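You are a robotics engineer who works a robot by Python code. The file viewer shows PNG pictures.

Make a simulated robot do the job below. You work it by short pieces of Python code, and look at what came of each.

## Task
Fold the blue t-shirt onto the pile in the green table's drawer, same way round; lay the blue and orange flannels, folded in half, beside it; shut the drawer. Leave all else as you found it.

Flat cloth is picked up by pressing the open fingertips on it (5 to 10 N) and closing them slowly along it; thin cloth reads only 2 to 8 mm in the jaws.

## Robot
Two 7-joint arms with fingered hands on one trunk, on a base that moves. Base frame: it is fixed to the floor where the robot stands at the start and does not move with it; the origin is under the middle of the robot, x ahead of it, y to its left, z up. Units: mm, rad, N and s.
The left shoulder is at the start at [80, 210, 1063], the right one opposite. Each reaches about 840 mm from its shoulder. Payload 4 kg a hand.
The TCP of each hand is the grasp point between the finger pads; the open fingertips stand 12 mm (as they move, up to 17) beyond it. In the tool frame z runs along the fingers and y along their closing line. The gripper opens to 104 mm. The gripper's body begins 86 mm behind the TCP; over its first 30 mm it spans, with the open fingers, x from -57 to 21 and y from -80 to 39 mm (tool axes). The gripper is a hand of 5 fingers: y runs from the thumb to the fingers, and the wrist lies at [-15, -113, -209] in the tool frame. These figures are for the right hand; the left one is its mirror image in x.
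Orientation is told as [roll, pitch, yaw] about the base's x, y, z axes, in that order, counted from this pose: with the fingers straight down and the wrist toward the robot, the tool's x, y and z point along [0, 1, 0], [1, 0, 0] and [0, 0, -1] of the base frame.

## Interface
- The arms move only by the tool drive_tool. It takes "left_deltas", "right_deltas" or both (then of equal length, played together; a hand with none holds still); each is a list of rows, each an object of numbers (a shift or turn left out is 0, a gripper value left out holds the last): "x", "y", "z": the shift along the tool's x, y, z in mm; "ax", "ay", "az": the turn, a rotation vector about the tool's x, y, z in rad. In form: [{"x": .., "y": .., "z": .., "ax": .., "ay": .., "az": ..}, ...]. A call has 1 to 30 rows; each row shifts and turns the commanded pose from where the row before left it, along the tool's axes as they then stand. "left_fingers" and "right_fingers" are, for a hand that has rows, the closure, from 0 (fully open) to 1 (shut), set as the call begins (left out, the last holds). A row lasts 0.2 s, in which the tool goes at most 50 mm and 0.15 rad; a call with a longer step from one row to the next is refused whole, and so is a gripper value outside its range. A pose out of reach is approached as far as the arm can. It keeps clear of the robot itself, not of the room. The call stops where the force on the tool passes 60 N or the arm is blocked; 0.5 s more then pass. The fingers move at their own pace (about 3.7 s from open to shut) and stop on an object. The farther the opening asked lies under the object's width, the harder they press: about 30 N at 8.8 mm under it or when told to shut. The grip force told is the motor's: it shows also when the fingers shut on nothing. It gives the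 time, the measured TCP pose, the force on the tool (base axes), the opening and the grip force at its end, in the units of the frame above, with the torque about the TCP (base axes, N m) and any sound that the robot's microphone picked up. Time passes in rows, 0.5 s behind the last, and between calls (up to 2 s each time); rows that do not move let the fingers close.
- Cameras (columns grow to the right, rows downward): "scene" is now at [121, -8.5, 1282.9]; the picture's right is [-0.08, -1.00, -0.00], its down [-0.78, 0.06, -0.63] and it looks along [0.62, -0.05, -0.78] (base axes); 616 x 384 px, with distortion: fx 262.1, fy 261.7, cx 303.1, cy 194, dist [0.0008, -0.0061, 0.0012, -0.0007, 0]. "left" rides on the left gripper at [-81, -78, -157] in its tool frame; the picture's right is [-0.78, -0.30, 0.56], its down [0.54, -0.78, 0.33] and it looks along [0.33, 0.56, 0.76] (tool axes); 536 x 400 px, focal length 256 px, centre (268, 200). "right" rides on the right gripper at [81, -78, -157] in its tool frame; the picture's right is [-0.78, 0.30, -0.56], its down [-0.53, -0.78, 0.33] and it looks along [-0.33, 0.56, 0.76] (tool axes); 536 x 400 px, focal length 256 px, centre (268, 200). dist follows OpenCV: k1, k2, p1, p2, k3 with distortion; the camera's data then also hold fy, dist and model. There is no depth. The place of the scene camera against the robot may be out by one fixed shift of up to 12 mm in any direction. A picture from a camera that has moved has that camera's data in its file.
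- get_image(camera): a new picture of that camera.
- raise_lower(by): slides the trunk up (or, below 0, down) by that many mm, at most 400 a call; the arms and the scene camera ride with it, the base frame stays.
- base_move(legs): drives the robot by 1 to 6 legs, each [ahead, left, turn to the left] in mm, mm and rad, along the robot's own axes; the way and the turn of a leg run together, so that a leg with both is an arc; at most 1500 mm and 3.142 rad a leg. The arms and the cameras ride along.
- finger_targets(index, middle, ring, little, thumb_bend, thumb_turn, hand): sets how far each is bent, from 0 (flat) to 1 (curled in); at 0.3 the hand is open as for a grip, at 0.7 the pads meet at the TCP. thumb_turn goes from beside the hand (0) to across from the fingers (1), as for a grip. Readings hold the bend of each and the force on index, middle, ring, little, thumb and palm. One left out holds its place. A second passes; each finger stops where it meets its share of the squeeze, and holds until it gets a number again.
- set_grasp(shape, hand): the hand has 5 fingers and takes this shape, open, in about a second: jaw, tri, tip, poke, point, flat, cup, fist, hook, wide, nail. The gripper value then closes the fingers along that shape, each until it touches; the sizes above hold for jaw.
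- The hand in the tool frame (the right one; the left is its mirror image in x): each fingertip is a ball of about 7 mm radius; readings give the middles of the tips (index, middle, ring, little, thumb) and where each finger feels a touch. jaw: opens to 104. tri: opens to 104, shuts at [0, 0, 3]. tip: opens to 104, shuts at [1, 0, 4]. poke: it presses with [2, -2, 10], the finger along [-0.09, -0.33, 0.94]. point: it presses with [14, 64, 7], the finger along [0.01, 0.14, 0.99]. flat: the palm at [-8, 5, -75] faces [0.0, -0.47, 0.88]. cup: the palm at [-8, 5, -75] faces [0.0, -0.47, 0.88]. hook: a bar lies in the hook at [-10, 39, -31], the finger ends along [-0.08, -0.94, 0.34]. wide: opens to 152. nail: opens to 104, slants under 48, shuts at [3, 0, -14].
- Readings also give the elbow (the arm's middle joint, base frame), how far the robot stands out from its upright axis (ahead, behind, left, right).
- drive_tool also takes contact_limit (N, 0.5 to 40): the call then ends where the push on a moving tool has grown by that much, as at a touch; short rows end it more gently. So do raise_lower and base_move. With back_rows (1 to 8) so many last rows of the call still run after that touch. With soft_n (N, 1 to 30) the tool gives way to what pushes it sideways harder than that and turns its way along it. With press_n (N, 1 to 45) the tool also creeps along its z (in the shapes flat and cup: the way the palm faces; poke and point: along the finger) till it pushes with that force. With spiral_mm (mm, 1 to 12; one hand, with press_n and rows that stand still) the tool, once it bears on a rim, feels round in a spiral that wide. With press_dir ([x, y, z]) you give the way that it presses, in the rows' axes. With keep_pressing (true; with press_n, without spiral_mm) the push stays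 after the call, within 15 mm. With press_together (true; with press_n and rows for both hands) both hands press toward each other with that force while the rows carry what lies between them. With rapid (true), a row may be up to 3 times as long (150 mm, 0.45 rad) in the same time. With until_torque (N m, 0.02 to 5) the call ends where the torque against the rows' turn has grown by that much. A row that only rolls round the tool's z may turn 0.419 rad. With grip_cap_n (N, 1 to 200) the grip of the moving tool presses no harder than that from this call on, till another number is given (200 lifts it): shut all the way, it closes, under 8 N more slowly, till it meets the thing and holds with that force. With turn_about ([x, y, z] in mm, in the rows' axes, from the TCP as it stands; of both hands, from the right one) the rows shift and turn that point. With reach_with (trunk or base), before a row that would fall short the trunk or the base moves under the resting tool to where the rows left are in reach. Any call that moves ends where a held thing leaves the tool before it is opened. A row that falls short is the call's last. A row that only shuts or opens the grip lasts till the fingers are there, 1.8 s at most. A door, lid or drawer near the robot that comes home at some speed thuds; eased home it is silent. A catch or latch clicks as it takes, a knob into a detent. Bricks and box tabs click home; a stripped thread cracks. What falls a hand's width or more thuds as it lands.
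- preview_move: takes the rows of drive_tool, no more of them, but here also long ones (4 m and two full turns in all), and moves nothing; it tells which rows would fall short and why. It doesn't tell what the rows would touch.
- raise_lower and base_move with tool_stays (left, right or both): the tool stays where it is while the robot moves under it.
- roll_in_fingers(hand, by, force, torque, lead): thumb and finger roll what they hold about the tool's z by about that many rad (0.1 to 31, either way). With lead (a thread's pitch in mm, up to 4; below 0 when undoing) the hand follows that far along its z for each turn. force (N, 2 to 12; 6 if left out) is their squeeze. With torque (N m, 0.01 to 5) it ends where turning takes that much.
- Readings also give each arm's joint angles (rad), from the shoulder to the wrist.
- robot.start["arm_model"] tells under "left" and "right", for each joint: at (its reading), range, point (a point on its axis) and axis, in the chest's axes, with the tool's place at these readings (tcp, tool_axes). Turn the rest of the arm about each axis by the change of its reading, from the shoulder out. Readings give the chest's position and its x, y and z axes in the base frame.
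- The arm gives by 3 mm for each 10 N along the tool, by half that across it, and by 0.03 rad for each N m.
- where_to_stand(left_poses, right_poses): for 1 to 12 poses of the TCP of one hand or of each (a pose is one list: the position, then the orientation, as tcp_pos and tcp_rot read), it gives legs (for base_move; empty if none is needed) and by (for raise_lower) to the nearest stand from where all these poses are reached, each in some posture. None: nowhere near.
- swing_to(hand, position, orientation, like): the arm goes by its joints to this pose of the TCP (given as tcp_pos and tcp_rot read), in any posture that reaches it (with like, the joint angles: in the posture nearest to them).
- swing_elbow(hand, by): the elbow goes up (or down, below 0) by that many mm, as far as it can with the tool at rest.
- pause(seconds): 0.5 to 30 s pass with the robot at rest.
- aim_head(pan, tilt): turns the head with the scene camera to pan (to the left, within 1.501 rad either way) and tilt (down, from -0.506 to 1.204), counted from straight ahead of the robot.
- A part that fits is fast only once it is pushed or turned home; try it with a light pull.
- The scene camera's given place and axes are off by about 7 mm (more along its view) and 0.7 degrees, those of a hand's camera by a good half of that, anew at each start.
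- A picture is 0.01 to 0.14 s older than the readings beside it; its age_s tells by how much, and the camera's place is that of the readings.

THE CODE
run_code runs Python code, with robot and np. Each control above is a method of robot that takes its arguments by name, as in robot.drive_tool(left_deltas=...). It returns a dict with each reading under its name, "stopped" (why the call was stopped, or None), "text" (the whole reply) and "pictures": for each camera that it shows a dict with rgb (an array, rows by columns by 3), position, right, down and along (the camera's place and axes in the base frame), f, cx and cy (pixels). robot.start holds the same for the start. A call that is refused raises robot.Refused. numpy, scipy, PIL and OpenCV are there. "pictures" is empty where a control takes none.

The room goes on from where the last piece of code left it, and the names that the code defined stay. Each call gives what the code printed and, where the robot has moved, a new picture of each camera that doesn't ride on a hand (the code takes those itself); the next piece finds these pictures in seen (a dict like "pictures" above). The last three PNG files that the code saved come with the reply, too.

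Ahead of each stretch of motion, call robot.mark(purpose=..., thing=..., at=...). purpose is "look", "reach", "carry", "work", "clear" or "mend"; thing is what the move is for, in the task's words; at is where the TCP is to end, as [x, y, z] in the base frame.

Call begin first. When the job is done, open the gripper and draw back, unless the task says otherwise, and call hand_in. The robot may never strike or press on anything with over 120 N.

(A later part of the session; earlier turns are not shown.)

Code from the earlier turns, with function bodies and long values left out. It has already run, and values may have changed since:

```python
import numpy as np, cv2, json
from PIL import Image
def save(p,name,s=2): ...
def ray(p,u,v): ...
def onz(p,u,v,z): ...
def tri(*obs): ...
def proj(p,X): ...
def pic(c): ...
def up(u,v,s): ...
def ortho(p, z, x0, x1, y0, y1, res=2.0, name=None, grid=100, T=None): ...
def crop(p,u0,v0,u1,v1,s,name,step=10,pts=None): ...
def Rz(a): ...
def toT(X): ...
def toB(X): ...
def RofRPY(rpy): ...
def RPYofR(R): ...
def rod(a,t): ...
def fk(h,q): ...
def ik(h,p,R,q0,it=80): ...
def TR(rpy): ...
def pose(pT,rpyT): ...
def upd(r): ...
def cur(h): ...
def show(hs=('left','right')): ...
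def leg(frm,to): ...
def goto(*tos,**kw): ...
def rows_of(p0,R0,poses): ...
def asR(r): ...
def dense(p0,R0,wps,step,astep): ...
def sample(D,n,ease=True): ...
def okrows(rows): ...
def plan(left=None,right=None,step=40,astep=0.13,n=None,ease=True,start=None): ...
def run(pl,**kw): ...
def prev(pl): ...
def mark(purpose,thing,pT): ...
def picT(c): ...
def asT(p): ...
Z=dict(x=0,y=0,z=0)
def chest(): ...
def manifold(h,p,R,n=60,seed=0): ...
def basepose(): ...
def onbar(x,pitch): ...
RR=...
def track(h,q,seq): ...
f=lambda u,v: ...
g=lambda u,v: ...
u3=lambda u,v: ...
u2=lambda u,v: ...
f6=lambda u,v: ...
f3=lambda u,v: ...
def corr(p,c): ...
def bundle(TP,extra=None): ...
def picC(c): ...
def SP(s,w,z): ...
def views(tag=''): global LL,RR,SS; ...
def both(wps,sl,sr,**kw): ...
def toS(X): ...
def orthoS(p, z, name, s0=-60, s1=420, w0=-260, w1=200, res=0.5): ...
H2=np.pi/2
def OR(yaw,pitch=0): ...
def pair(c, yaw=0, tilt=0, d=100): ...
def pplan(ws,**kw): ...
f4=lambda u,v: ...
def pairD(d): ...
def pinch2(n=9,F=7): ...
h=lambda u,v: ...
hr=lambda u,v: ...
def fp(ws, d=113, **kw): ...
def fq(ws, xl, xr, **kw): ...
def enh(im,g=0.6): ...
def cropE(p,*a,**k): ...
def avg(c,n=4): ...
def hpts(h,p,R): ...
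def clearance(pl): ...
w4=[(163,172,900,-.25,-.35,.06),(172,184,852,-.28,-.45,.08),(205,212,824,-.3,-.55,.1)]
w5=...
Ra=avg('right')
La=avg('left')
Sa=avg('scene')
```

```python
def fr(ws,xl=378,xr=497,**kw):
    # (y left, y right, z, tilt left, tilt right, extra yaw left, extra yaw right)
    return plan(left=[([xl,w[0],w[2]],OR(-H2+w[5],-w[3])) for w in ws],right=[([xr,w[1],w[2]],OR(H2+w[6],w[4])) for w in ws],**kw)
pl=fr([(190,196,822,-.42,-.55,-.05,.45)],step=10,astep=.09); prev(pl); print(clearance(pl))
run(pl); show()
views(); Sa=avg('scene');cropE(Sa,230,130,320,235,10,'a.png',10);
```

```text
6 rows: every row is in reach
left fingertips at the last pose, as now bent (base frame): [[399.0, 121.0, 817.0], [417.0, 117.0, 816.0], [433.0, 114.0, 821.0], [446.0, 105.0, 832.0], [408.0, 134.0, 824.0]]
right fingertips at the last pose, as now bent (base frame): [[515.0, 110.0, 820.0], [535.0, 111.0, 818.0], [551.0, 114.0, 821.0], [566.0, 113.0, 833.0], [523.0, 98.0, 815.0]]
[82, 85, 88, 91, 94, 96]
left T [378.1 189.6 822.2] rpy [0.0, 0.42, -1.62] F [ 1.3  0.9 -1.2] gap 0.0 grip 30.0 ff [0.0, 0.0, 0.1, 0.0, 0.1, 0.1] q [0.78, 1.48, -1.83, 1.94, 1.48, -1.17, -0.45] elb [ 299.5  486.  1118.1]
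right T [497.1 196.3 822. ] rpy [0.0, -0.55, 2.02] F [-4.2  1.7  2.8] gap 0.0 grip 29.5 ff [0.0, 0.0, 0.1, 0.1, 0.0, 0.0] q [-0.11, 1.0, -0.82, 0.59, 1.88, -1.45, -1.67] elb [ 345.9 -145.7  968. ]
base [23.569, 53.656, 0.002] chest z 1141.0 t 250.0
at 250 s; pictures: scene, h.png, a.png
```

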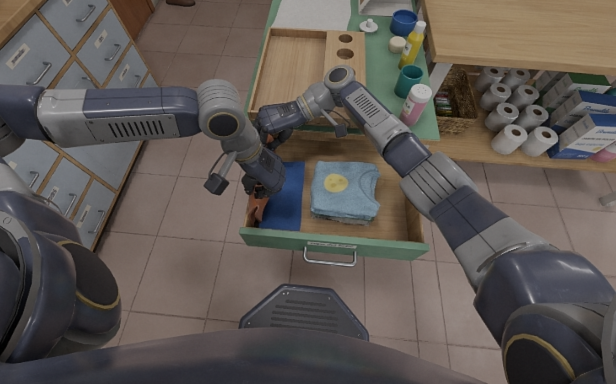

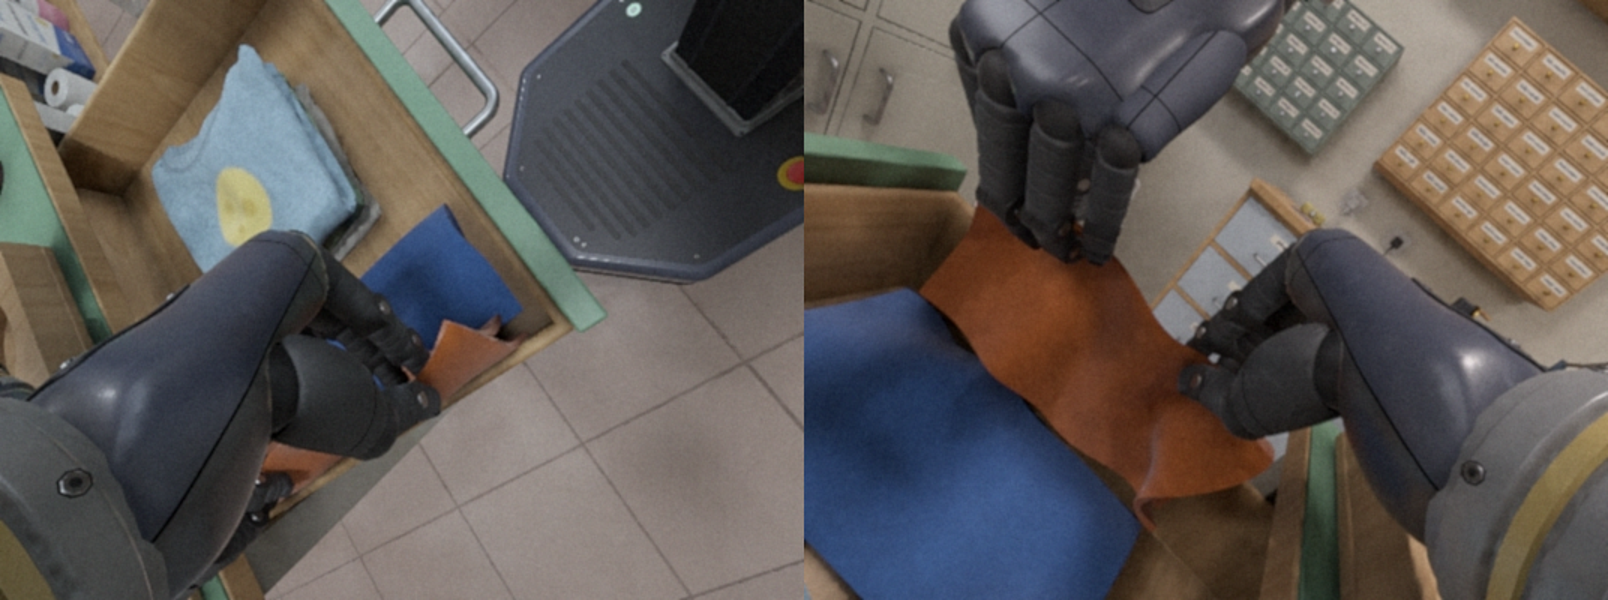

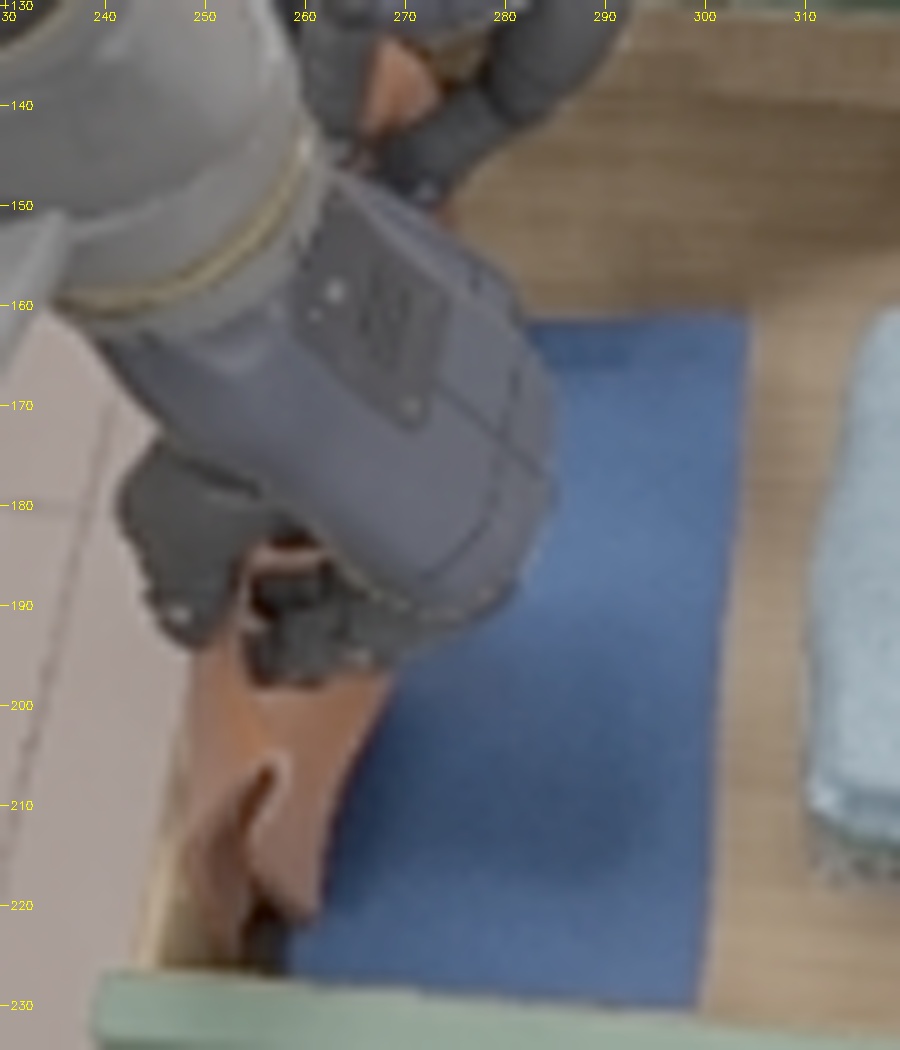

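```python
w5=[(189,195,808,-.42,-.55,-.05,.45),(175,181,796,-.38,-.5,-.03,.34),(155,160,775,-.3,-.38,0,.14),(134,139,754,-.2,-.2,0.03,.02),(114,119,738,-.12,-.05,.05,0)]
pl=fr(w5,step=9,astep=.06); prev(pl); print(clearance(pl))
run(pl); show()
views(); crop(SS,190,110,390,280,6,'a.png',10)
Image.fromarray(np.hstack([ortho(q,712,310,620,30,240,0.4,None,50) for q in (SS,LL,RR)])).save('b.png')
```

```text
15 rows: every row is in reach
left fingertips at the last pose, as now bent (base frame): [[386.0, 44.0, 734.0], [404.0, 42.0, 733.0], [420.0, 42.0, 737.0], [434.0, 37.0, 750.0], [394.0, 59.0, 736.0]]
right fingertips at the last pose, as now bent (base frame): [[505.0, 36.0, 733.0], [522.0, 27.0, 734.0], [538.0, 25.0, 737.0], [553.0, 23.0, 750.0], [506.0, 20.0, 735.0]]
[96, 96, 94, 92, 90, 88, 87, 85, 83, 82, 81, 80, 79, 79, 78]
left T [377.8 113.9 738.1] rpy [0.0, 0.12, -1.52] F [ 1.1  0.8 -0.5] gap 0.0 grip 29.3 ff [0.1, 0.0, 0.0, 0.0, 0.0, 0.0] q [0.8, 1.16, -1.97, 1.79, 1.31, -0.83, -0.5] elb [ 280.1  475.4 1028. ]
right T [497.  118.5 739.3] rpy [-0.0, -0.05, 1.57] F [-2.8  3.2  2.8] gap 0.0 grip 29.3 ff [0.0, 0.0, 0.0, 0.0, 0.0, 0.0] q [0.24, 0.82, -1.17, 1.17, 1.28, -1.1, -0.94] elb [ 304.1 -225.2  931. ]
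base [23.031, 53.255, 0.002] chest z 1141.6 t 253.6
at 254 s; pictures: scene, h.png, a.png, b.png
```

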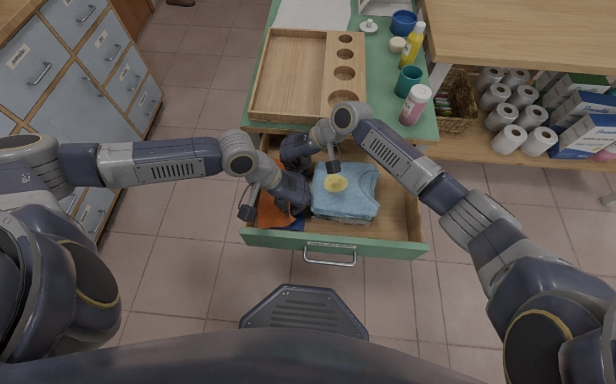

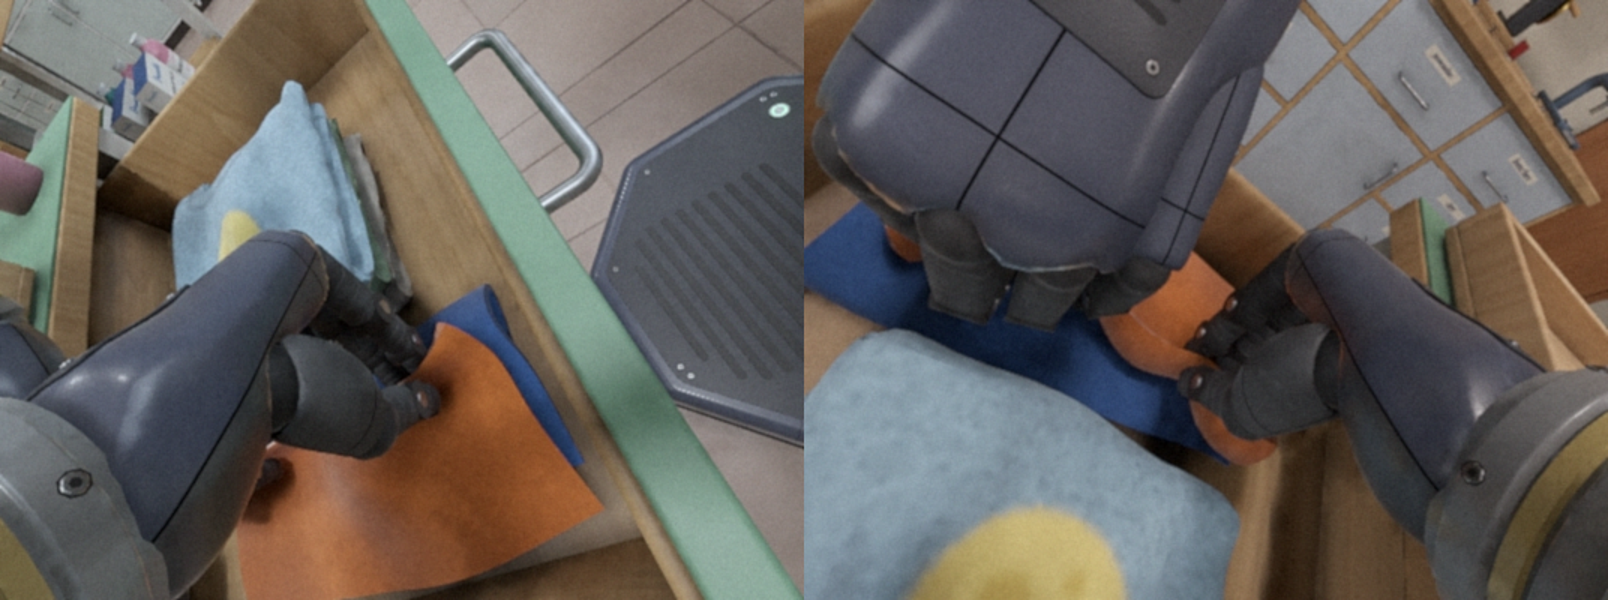

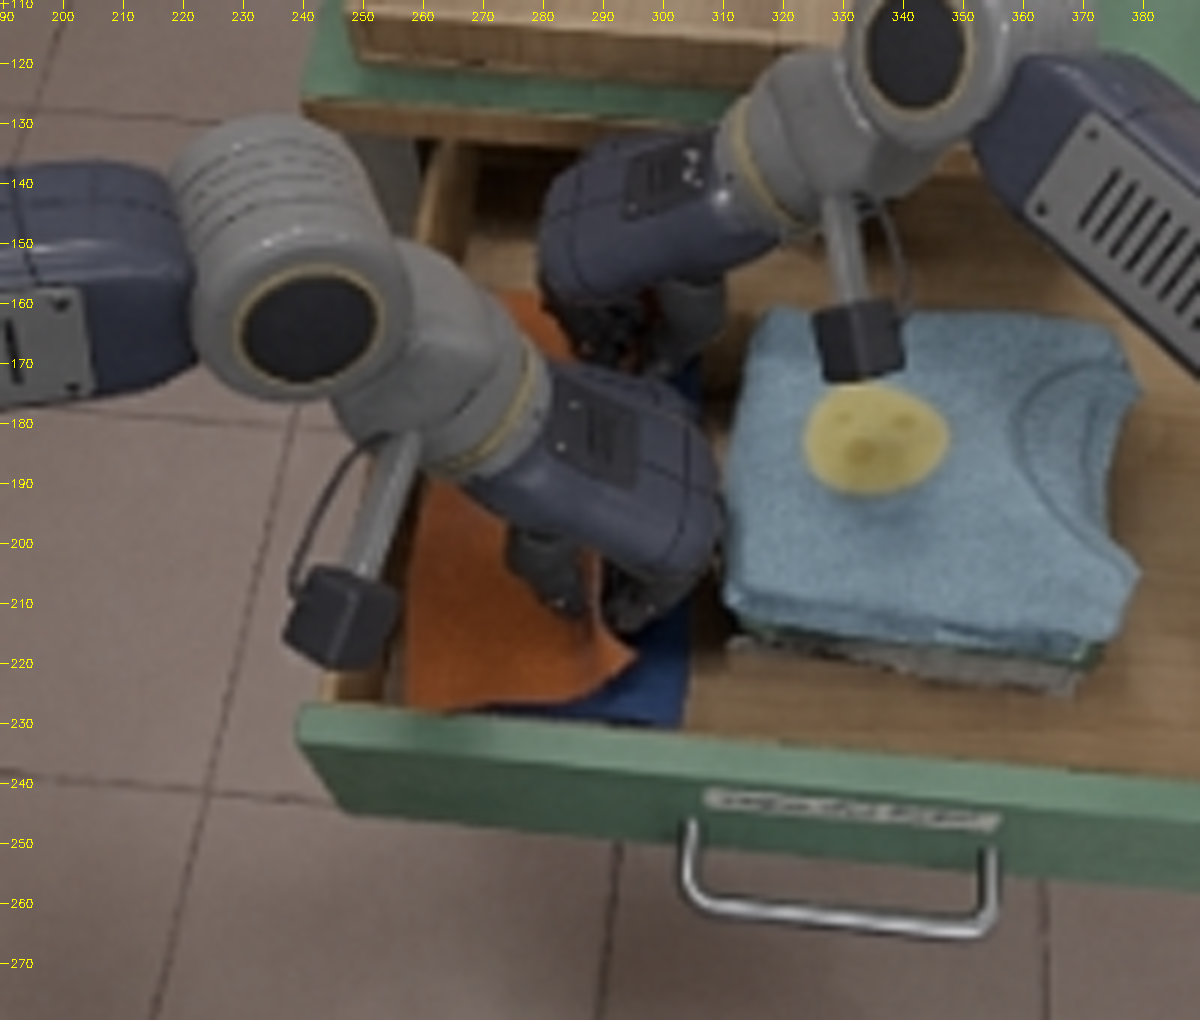

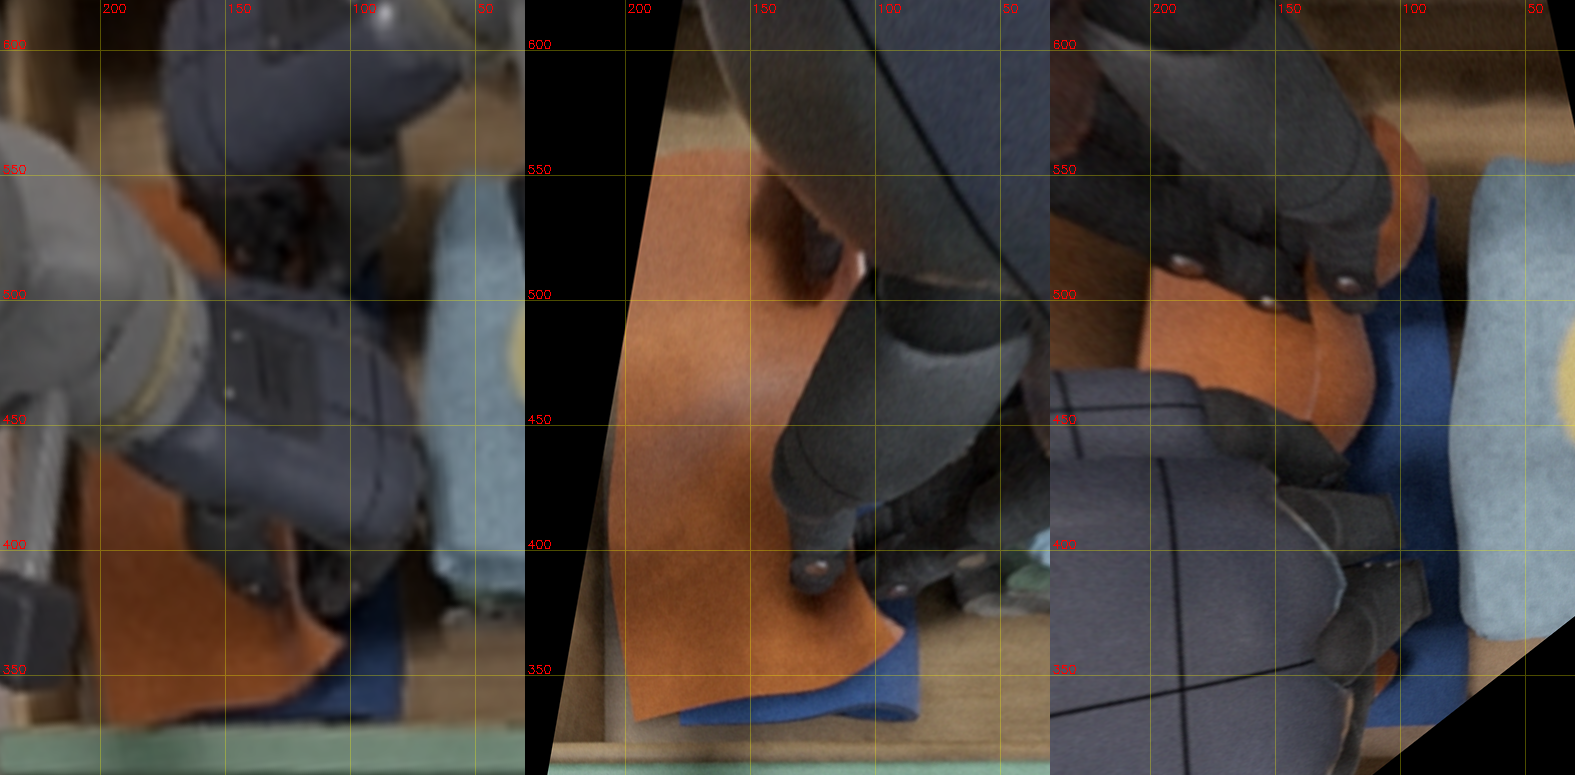

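```python
mark('clear','orange flannel',[385,125,835])
upd(robot.drive_tool(left_deltas=[Z],right_deltas=[Z],left_fingers=0.8,right_fingers=0.8))
wl=[([378,112,755],OR(-H2+.05,.12)),([378,108,785],OR(-H2+.1,.1)),([385,135,845],OR(-H2+.45,0))]
wr=[([497,117,755],OR(H2,-.05)),([496,108,785],OR(H2,0)),([488,50,860],OR(H2-.25,0))]
run(plan(left=wl,right=wr,step=16)); show()
views(); crop(SS,190,110,390,280,6,'a.png',10)
La=avg('left');Ra=avg('right');Sa=avg('scene')
Image.fromarray(enh(np.hstack([ortho(q,715,310,620,30,240,0.4,None,50) for q in (Sa,La,Ra)]),.75)).save('b.png')
```

```text
STOPPED: stopped in row 3 (left hand): the held thing left the tool; the commanded pose is now the measured one
left T [377.9 109.7 768.5] rpy [0.0, 0.11, -1.51] F [ 1.3  0.6 -0.2] gap 19.8 grip 0.0 ff [0.0, 0.0, 0.0, 0.0, 0.0, 0.0] q [0.8, 1.2, -1.9, 1.85, 1.34, -0.88, -0.45] elb [ 282.7  477.9 1039. ]
right T [496.3 111.7 776.2] rpy [-0.0, -0.02, 1.56] F [-1.2  0.7  1.5] gap 22.7 grip 0.0 ff [0.0, 0.0, 0.0, 0.1, 0.1, 0.0] q [0.26, 0.88, -1.16, 1.25, 1.25, -1.18, -0.82] elb [ 314.4 -231.5  944. ]
base [22.933, 53.238, 0.002] chest z 1141.5 t 256.2
at 256 s; pictures: scene, h.png, a.png, b.png
```

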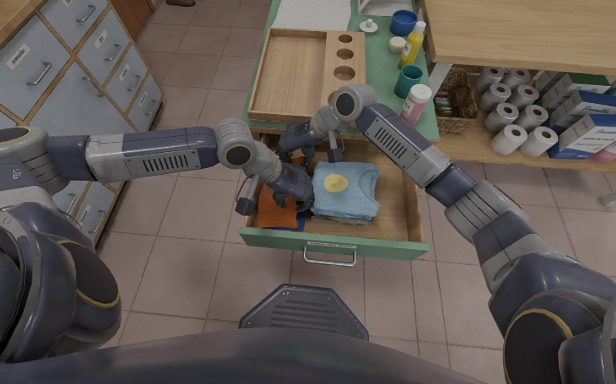

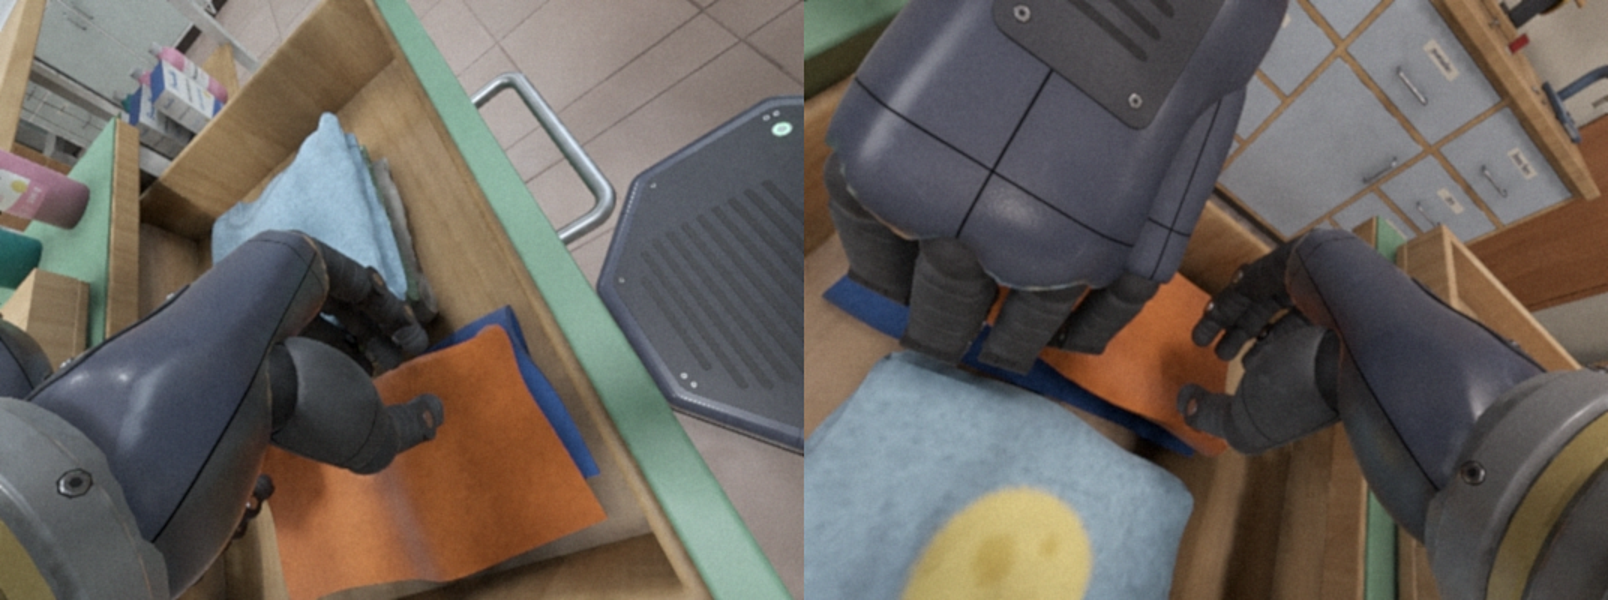

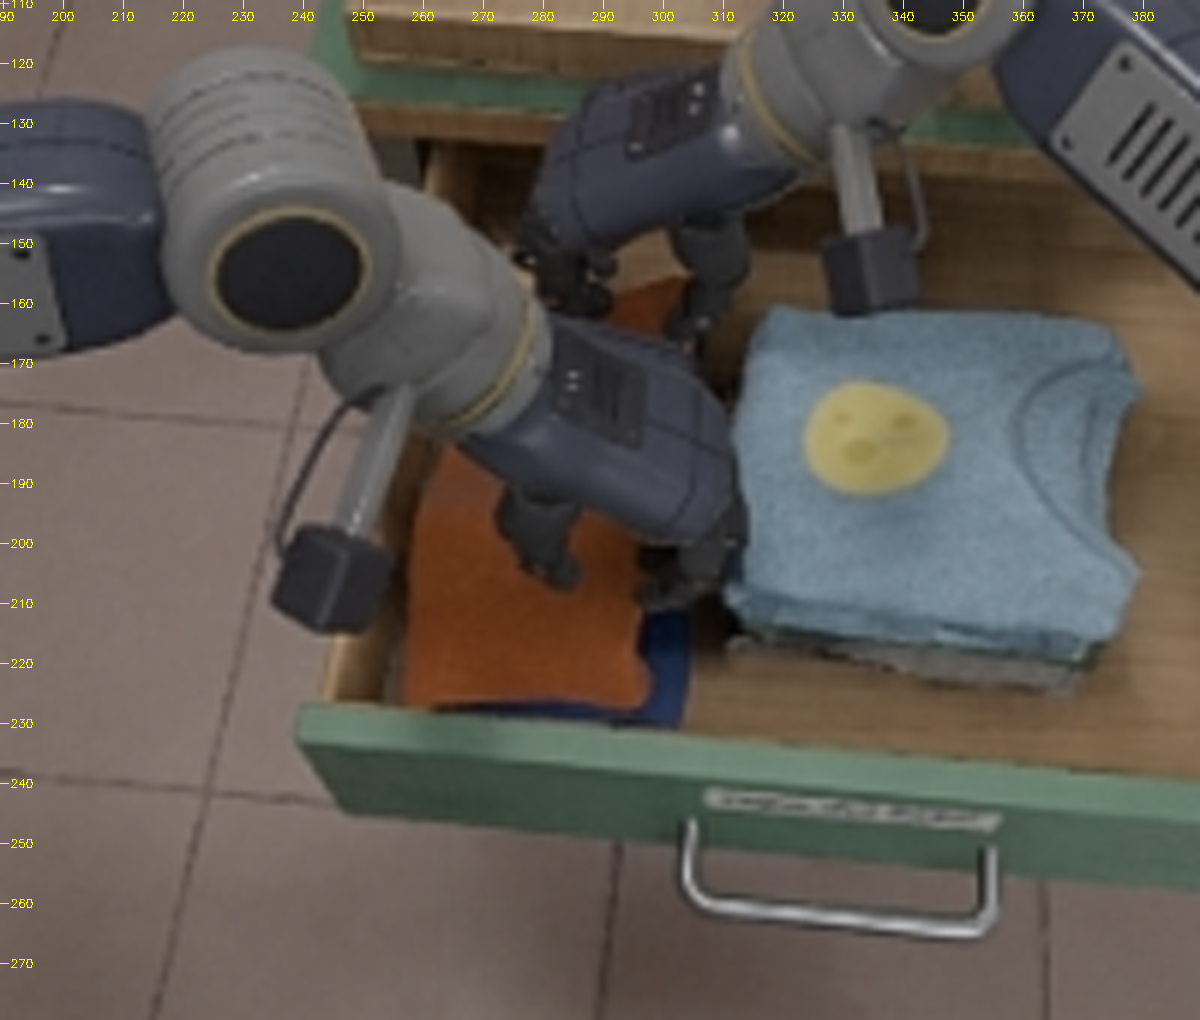

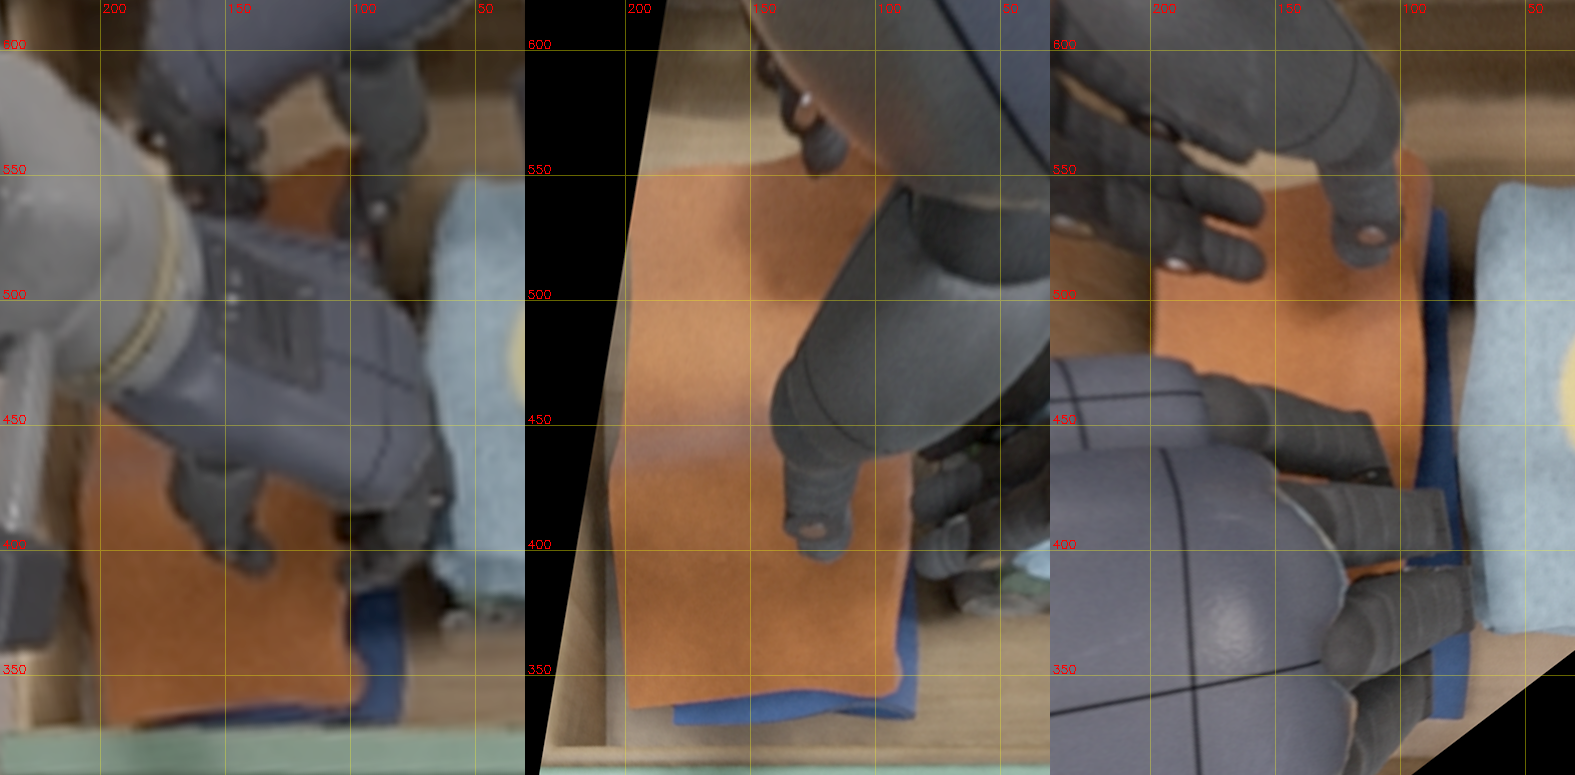

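```python
wl=[([378,110,800],OR(-H2+.1,.1)),([385,175,865],OR(-H2+.6,0))]
wr=[([496,108,805],OR(H2,0)),([480,-20,880],OR(H2-.45,0))]
run(plan(left=wl,right=wr,step=22,astep=.1)); show()
views(); 
La=avg('left');Ra=avg('right');Sa=avg('scene')
crop(Sa,220,110,440,280,6,'a.png',10)
Image.fromarray(enh(np.hstack([ortho(q,715,310,620,30,240,0.4,None,50) for q in (Sa,La,Ra)]),.75)).save('b.png')
```

```text
left T [384.7 175.  865. ] rpy [0.0, 0.0, -0.97] F [-0.2  0.4  0.2] gap 20.2 grip 0.0 ff [0.1, 0.0, 0.0, 0.0, 0.0, 0.0] q [1.19, 1.31, -1.75, 2.18, 1.22, -0.94, 0.05] elb [ 187.3  540.1 1066. ]
right T [480.1 -19.9 879.9] rpy [-0.0, 0.0, 1.12] F [-1.9  1.3  2. ] gap 22.6 grip 0.0 ff [0.0, 0.1, 0.0, 0.1, 0.0, 0.0] q [0.71, 0.88, -1.13, 1.78, 1.12, -1.44, -0.34] elb [ 259.6 -317.5  942. ]
base [22.574, 52.971, 0.002] chest z 1140.7 t 259.1
at 259 s; pictures: scene, h.png, a.png, b.png
```

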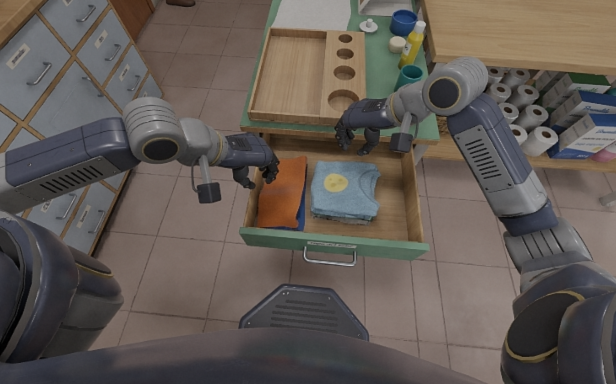

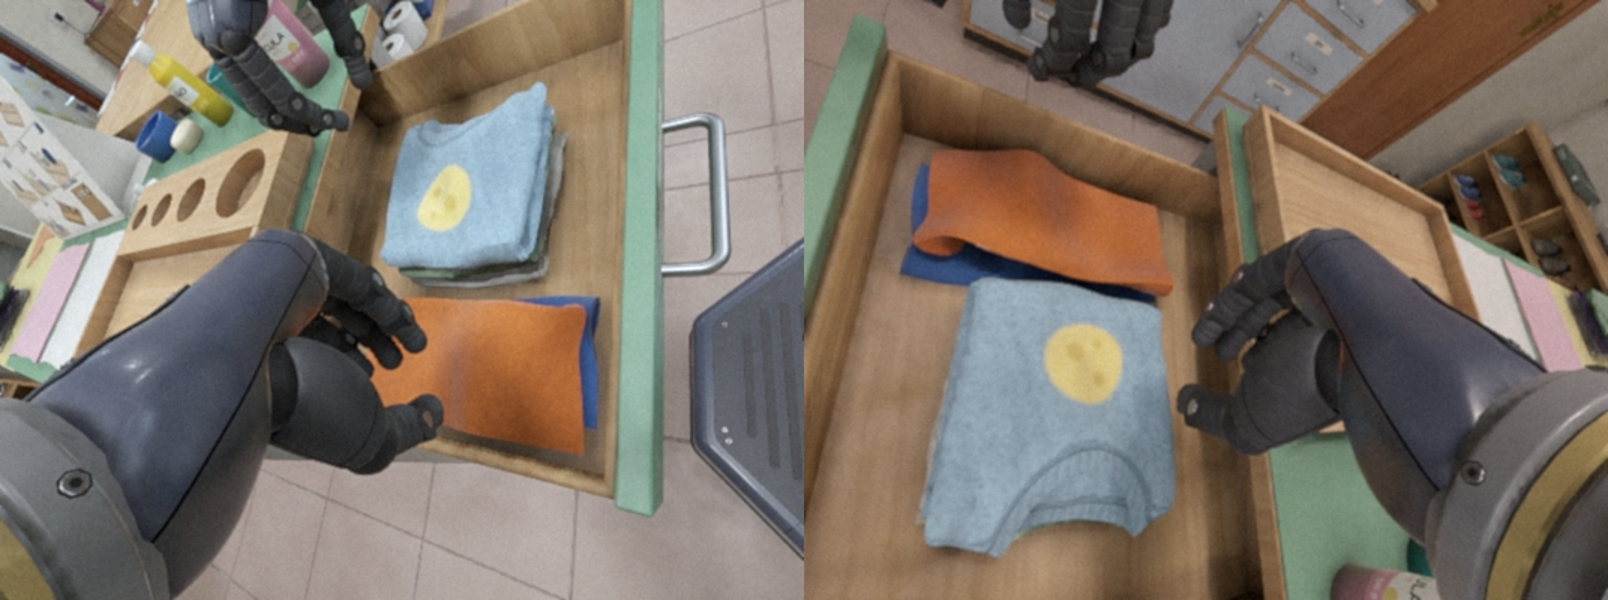

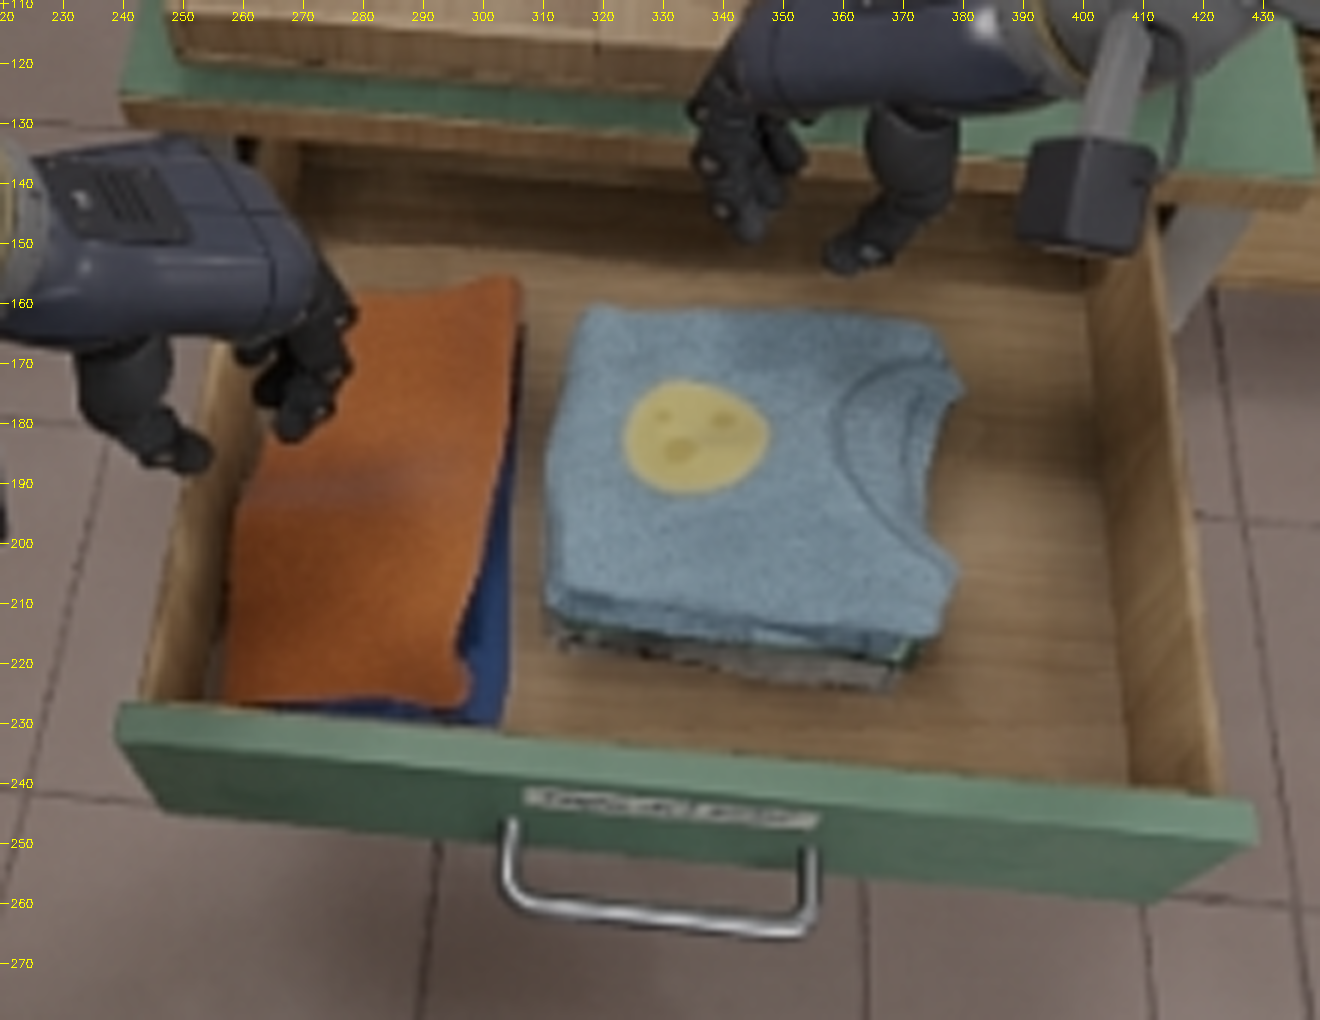

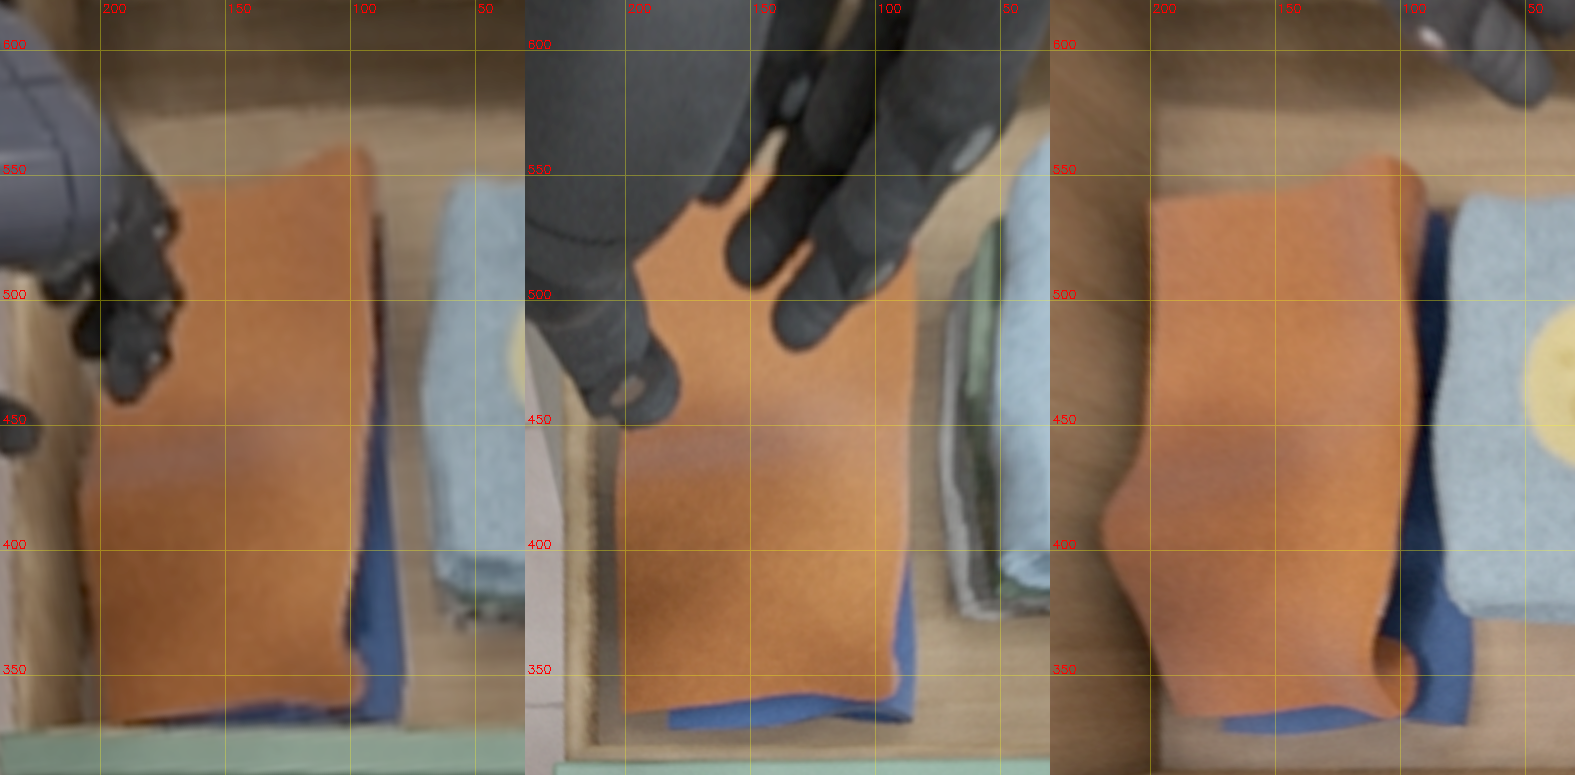

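```python
cropE(Ra,50,70,270,220,6,'a.png',20);cropE(La,240,180,420,320,7,'b.png',20)
print('hump',tri((Ra,148,99),(Sa,259,195)),tri((Ra,148,99),(La,322,291)))
print('near corner',tri((Ra,85.5,100),(La,390,303)))
print('far corner',onz(Ra,235,137,712))
print('crest near',tri((Ra,76,165),(La,389,205)))
```

```text
hump (array([402.4, 198.6, 743.8]), [4.3, 4.3]) (array([400.6, 203.5, 734.1]), [0.6, 0.6])
near corner (array([334.2, 200.4, 698.5]), [2.9, 2.9])
far corner [542.8 202.5 712. ]
crest near (array([339.2,  95. , 719. ]), [1.5, 1.5])
at 259 s; pictures: a.png, b.png
```

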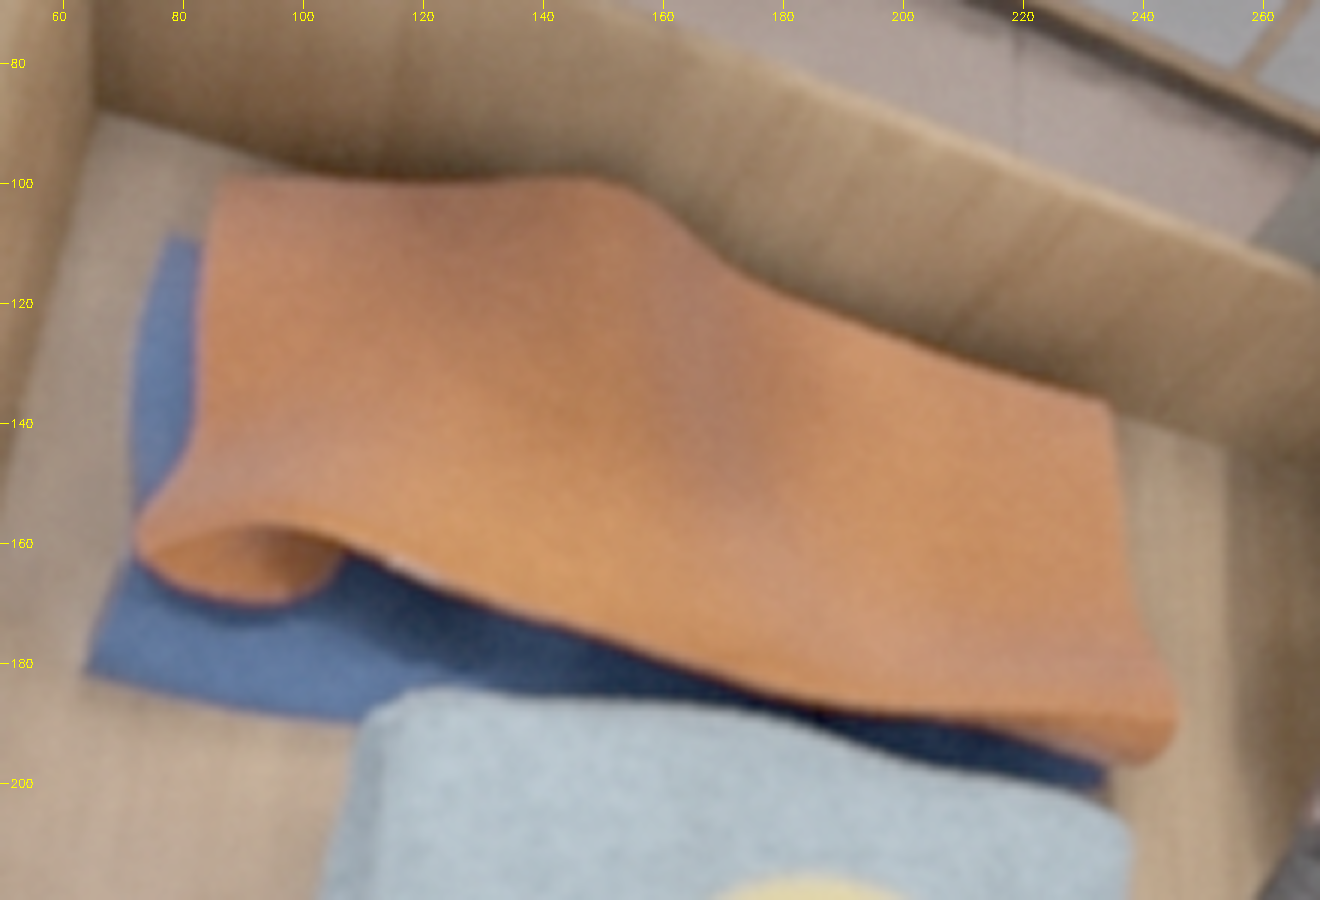

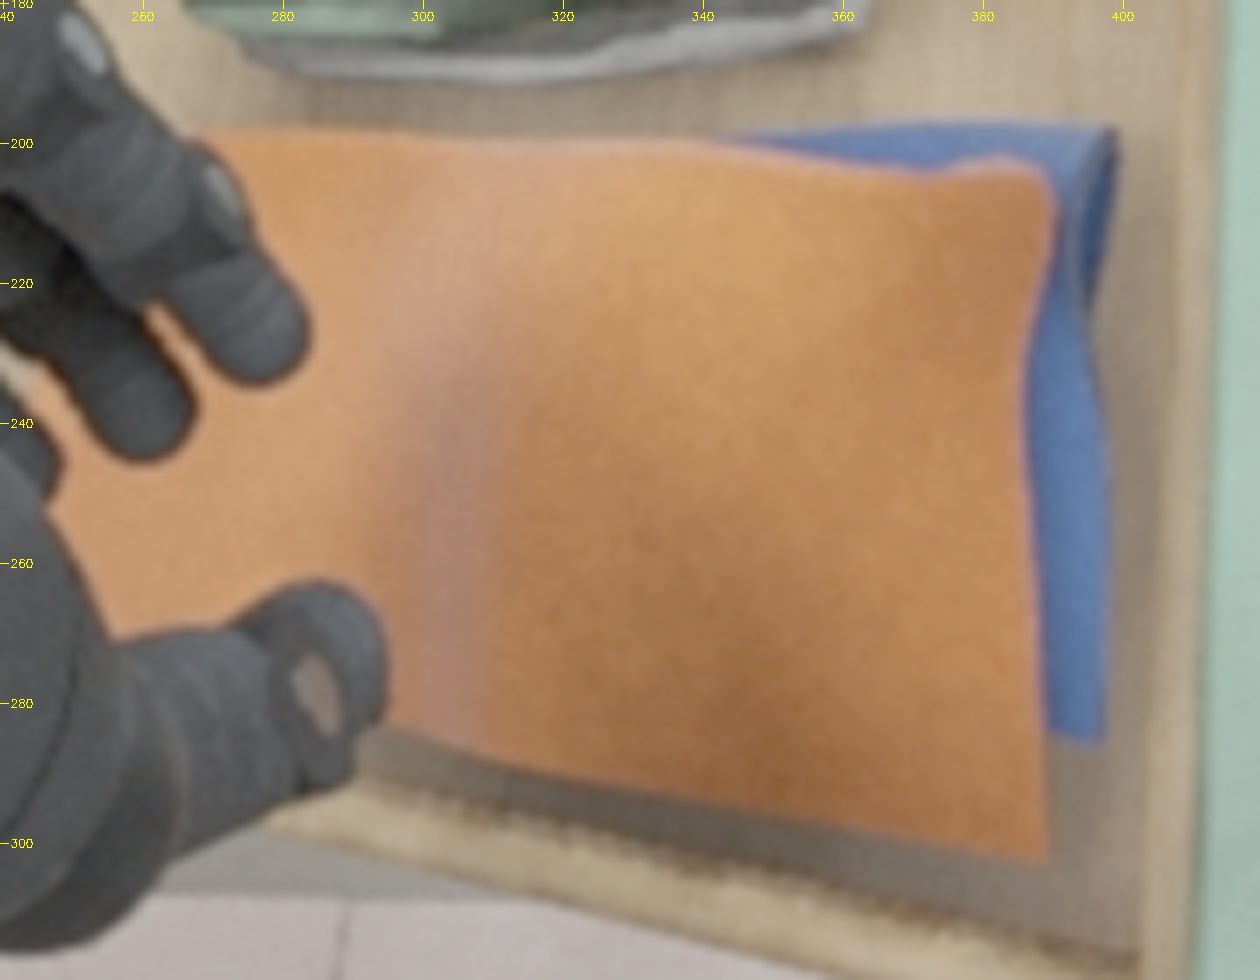

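```python
show()
views()
from PIL import Image
Image.fromarray(SS['rgb']).resize((1232,768),Image.LANCZOS).save('s.png')
```

```text
left T [384.7 175.  865. ] rpy [0.0, 0.0, -0.97] F [-0.2  0.4  0.2] gap 20.2 grip 0.0 ff [0.1, 0.0, 0.0, 0.0, 0.0, 0.0] q [1.19, 1.31, -1.75, 2.18, 1.22, -0.94, 0.05] elb [ 187.3  540.1 1066. ]
right T [480.1 -19.9 879.9] rpy [-0.0, 0.0, 1.12] F [-1.9  1.3  2. ] gap 22.6 grip 0.0 ff [0.0, 0.1, 0.0, 0.1, 0.0, 0.0] q [0.71, 0.88, -1.13, 1.78, 1.12, -1.44, -0.34] elb [ 259.6 -317.5  942. ]
base [22.574, 52.971, 0.002] chest z 1140.7 t 259.1
at 259 s; pictures: h.png, s.png
```

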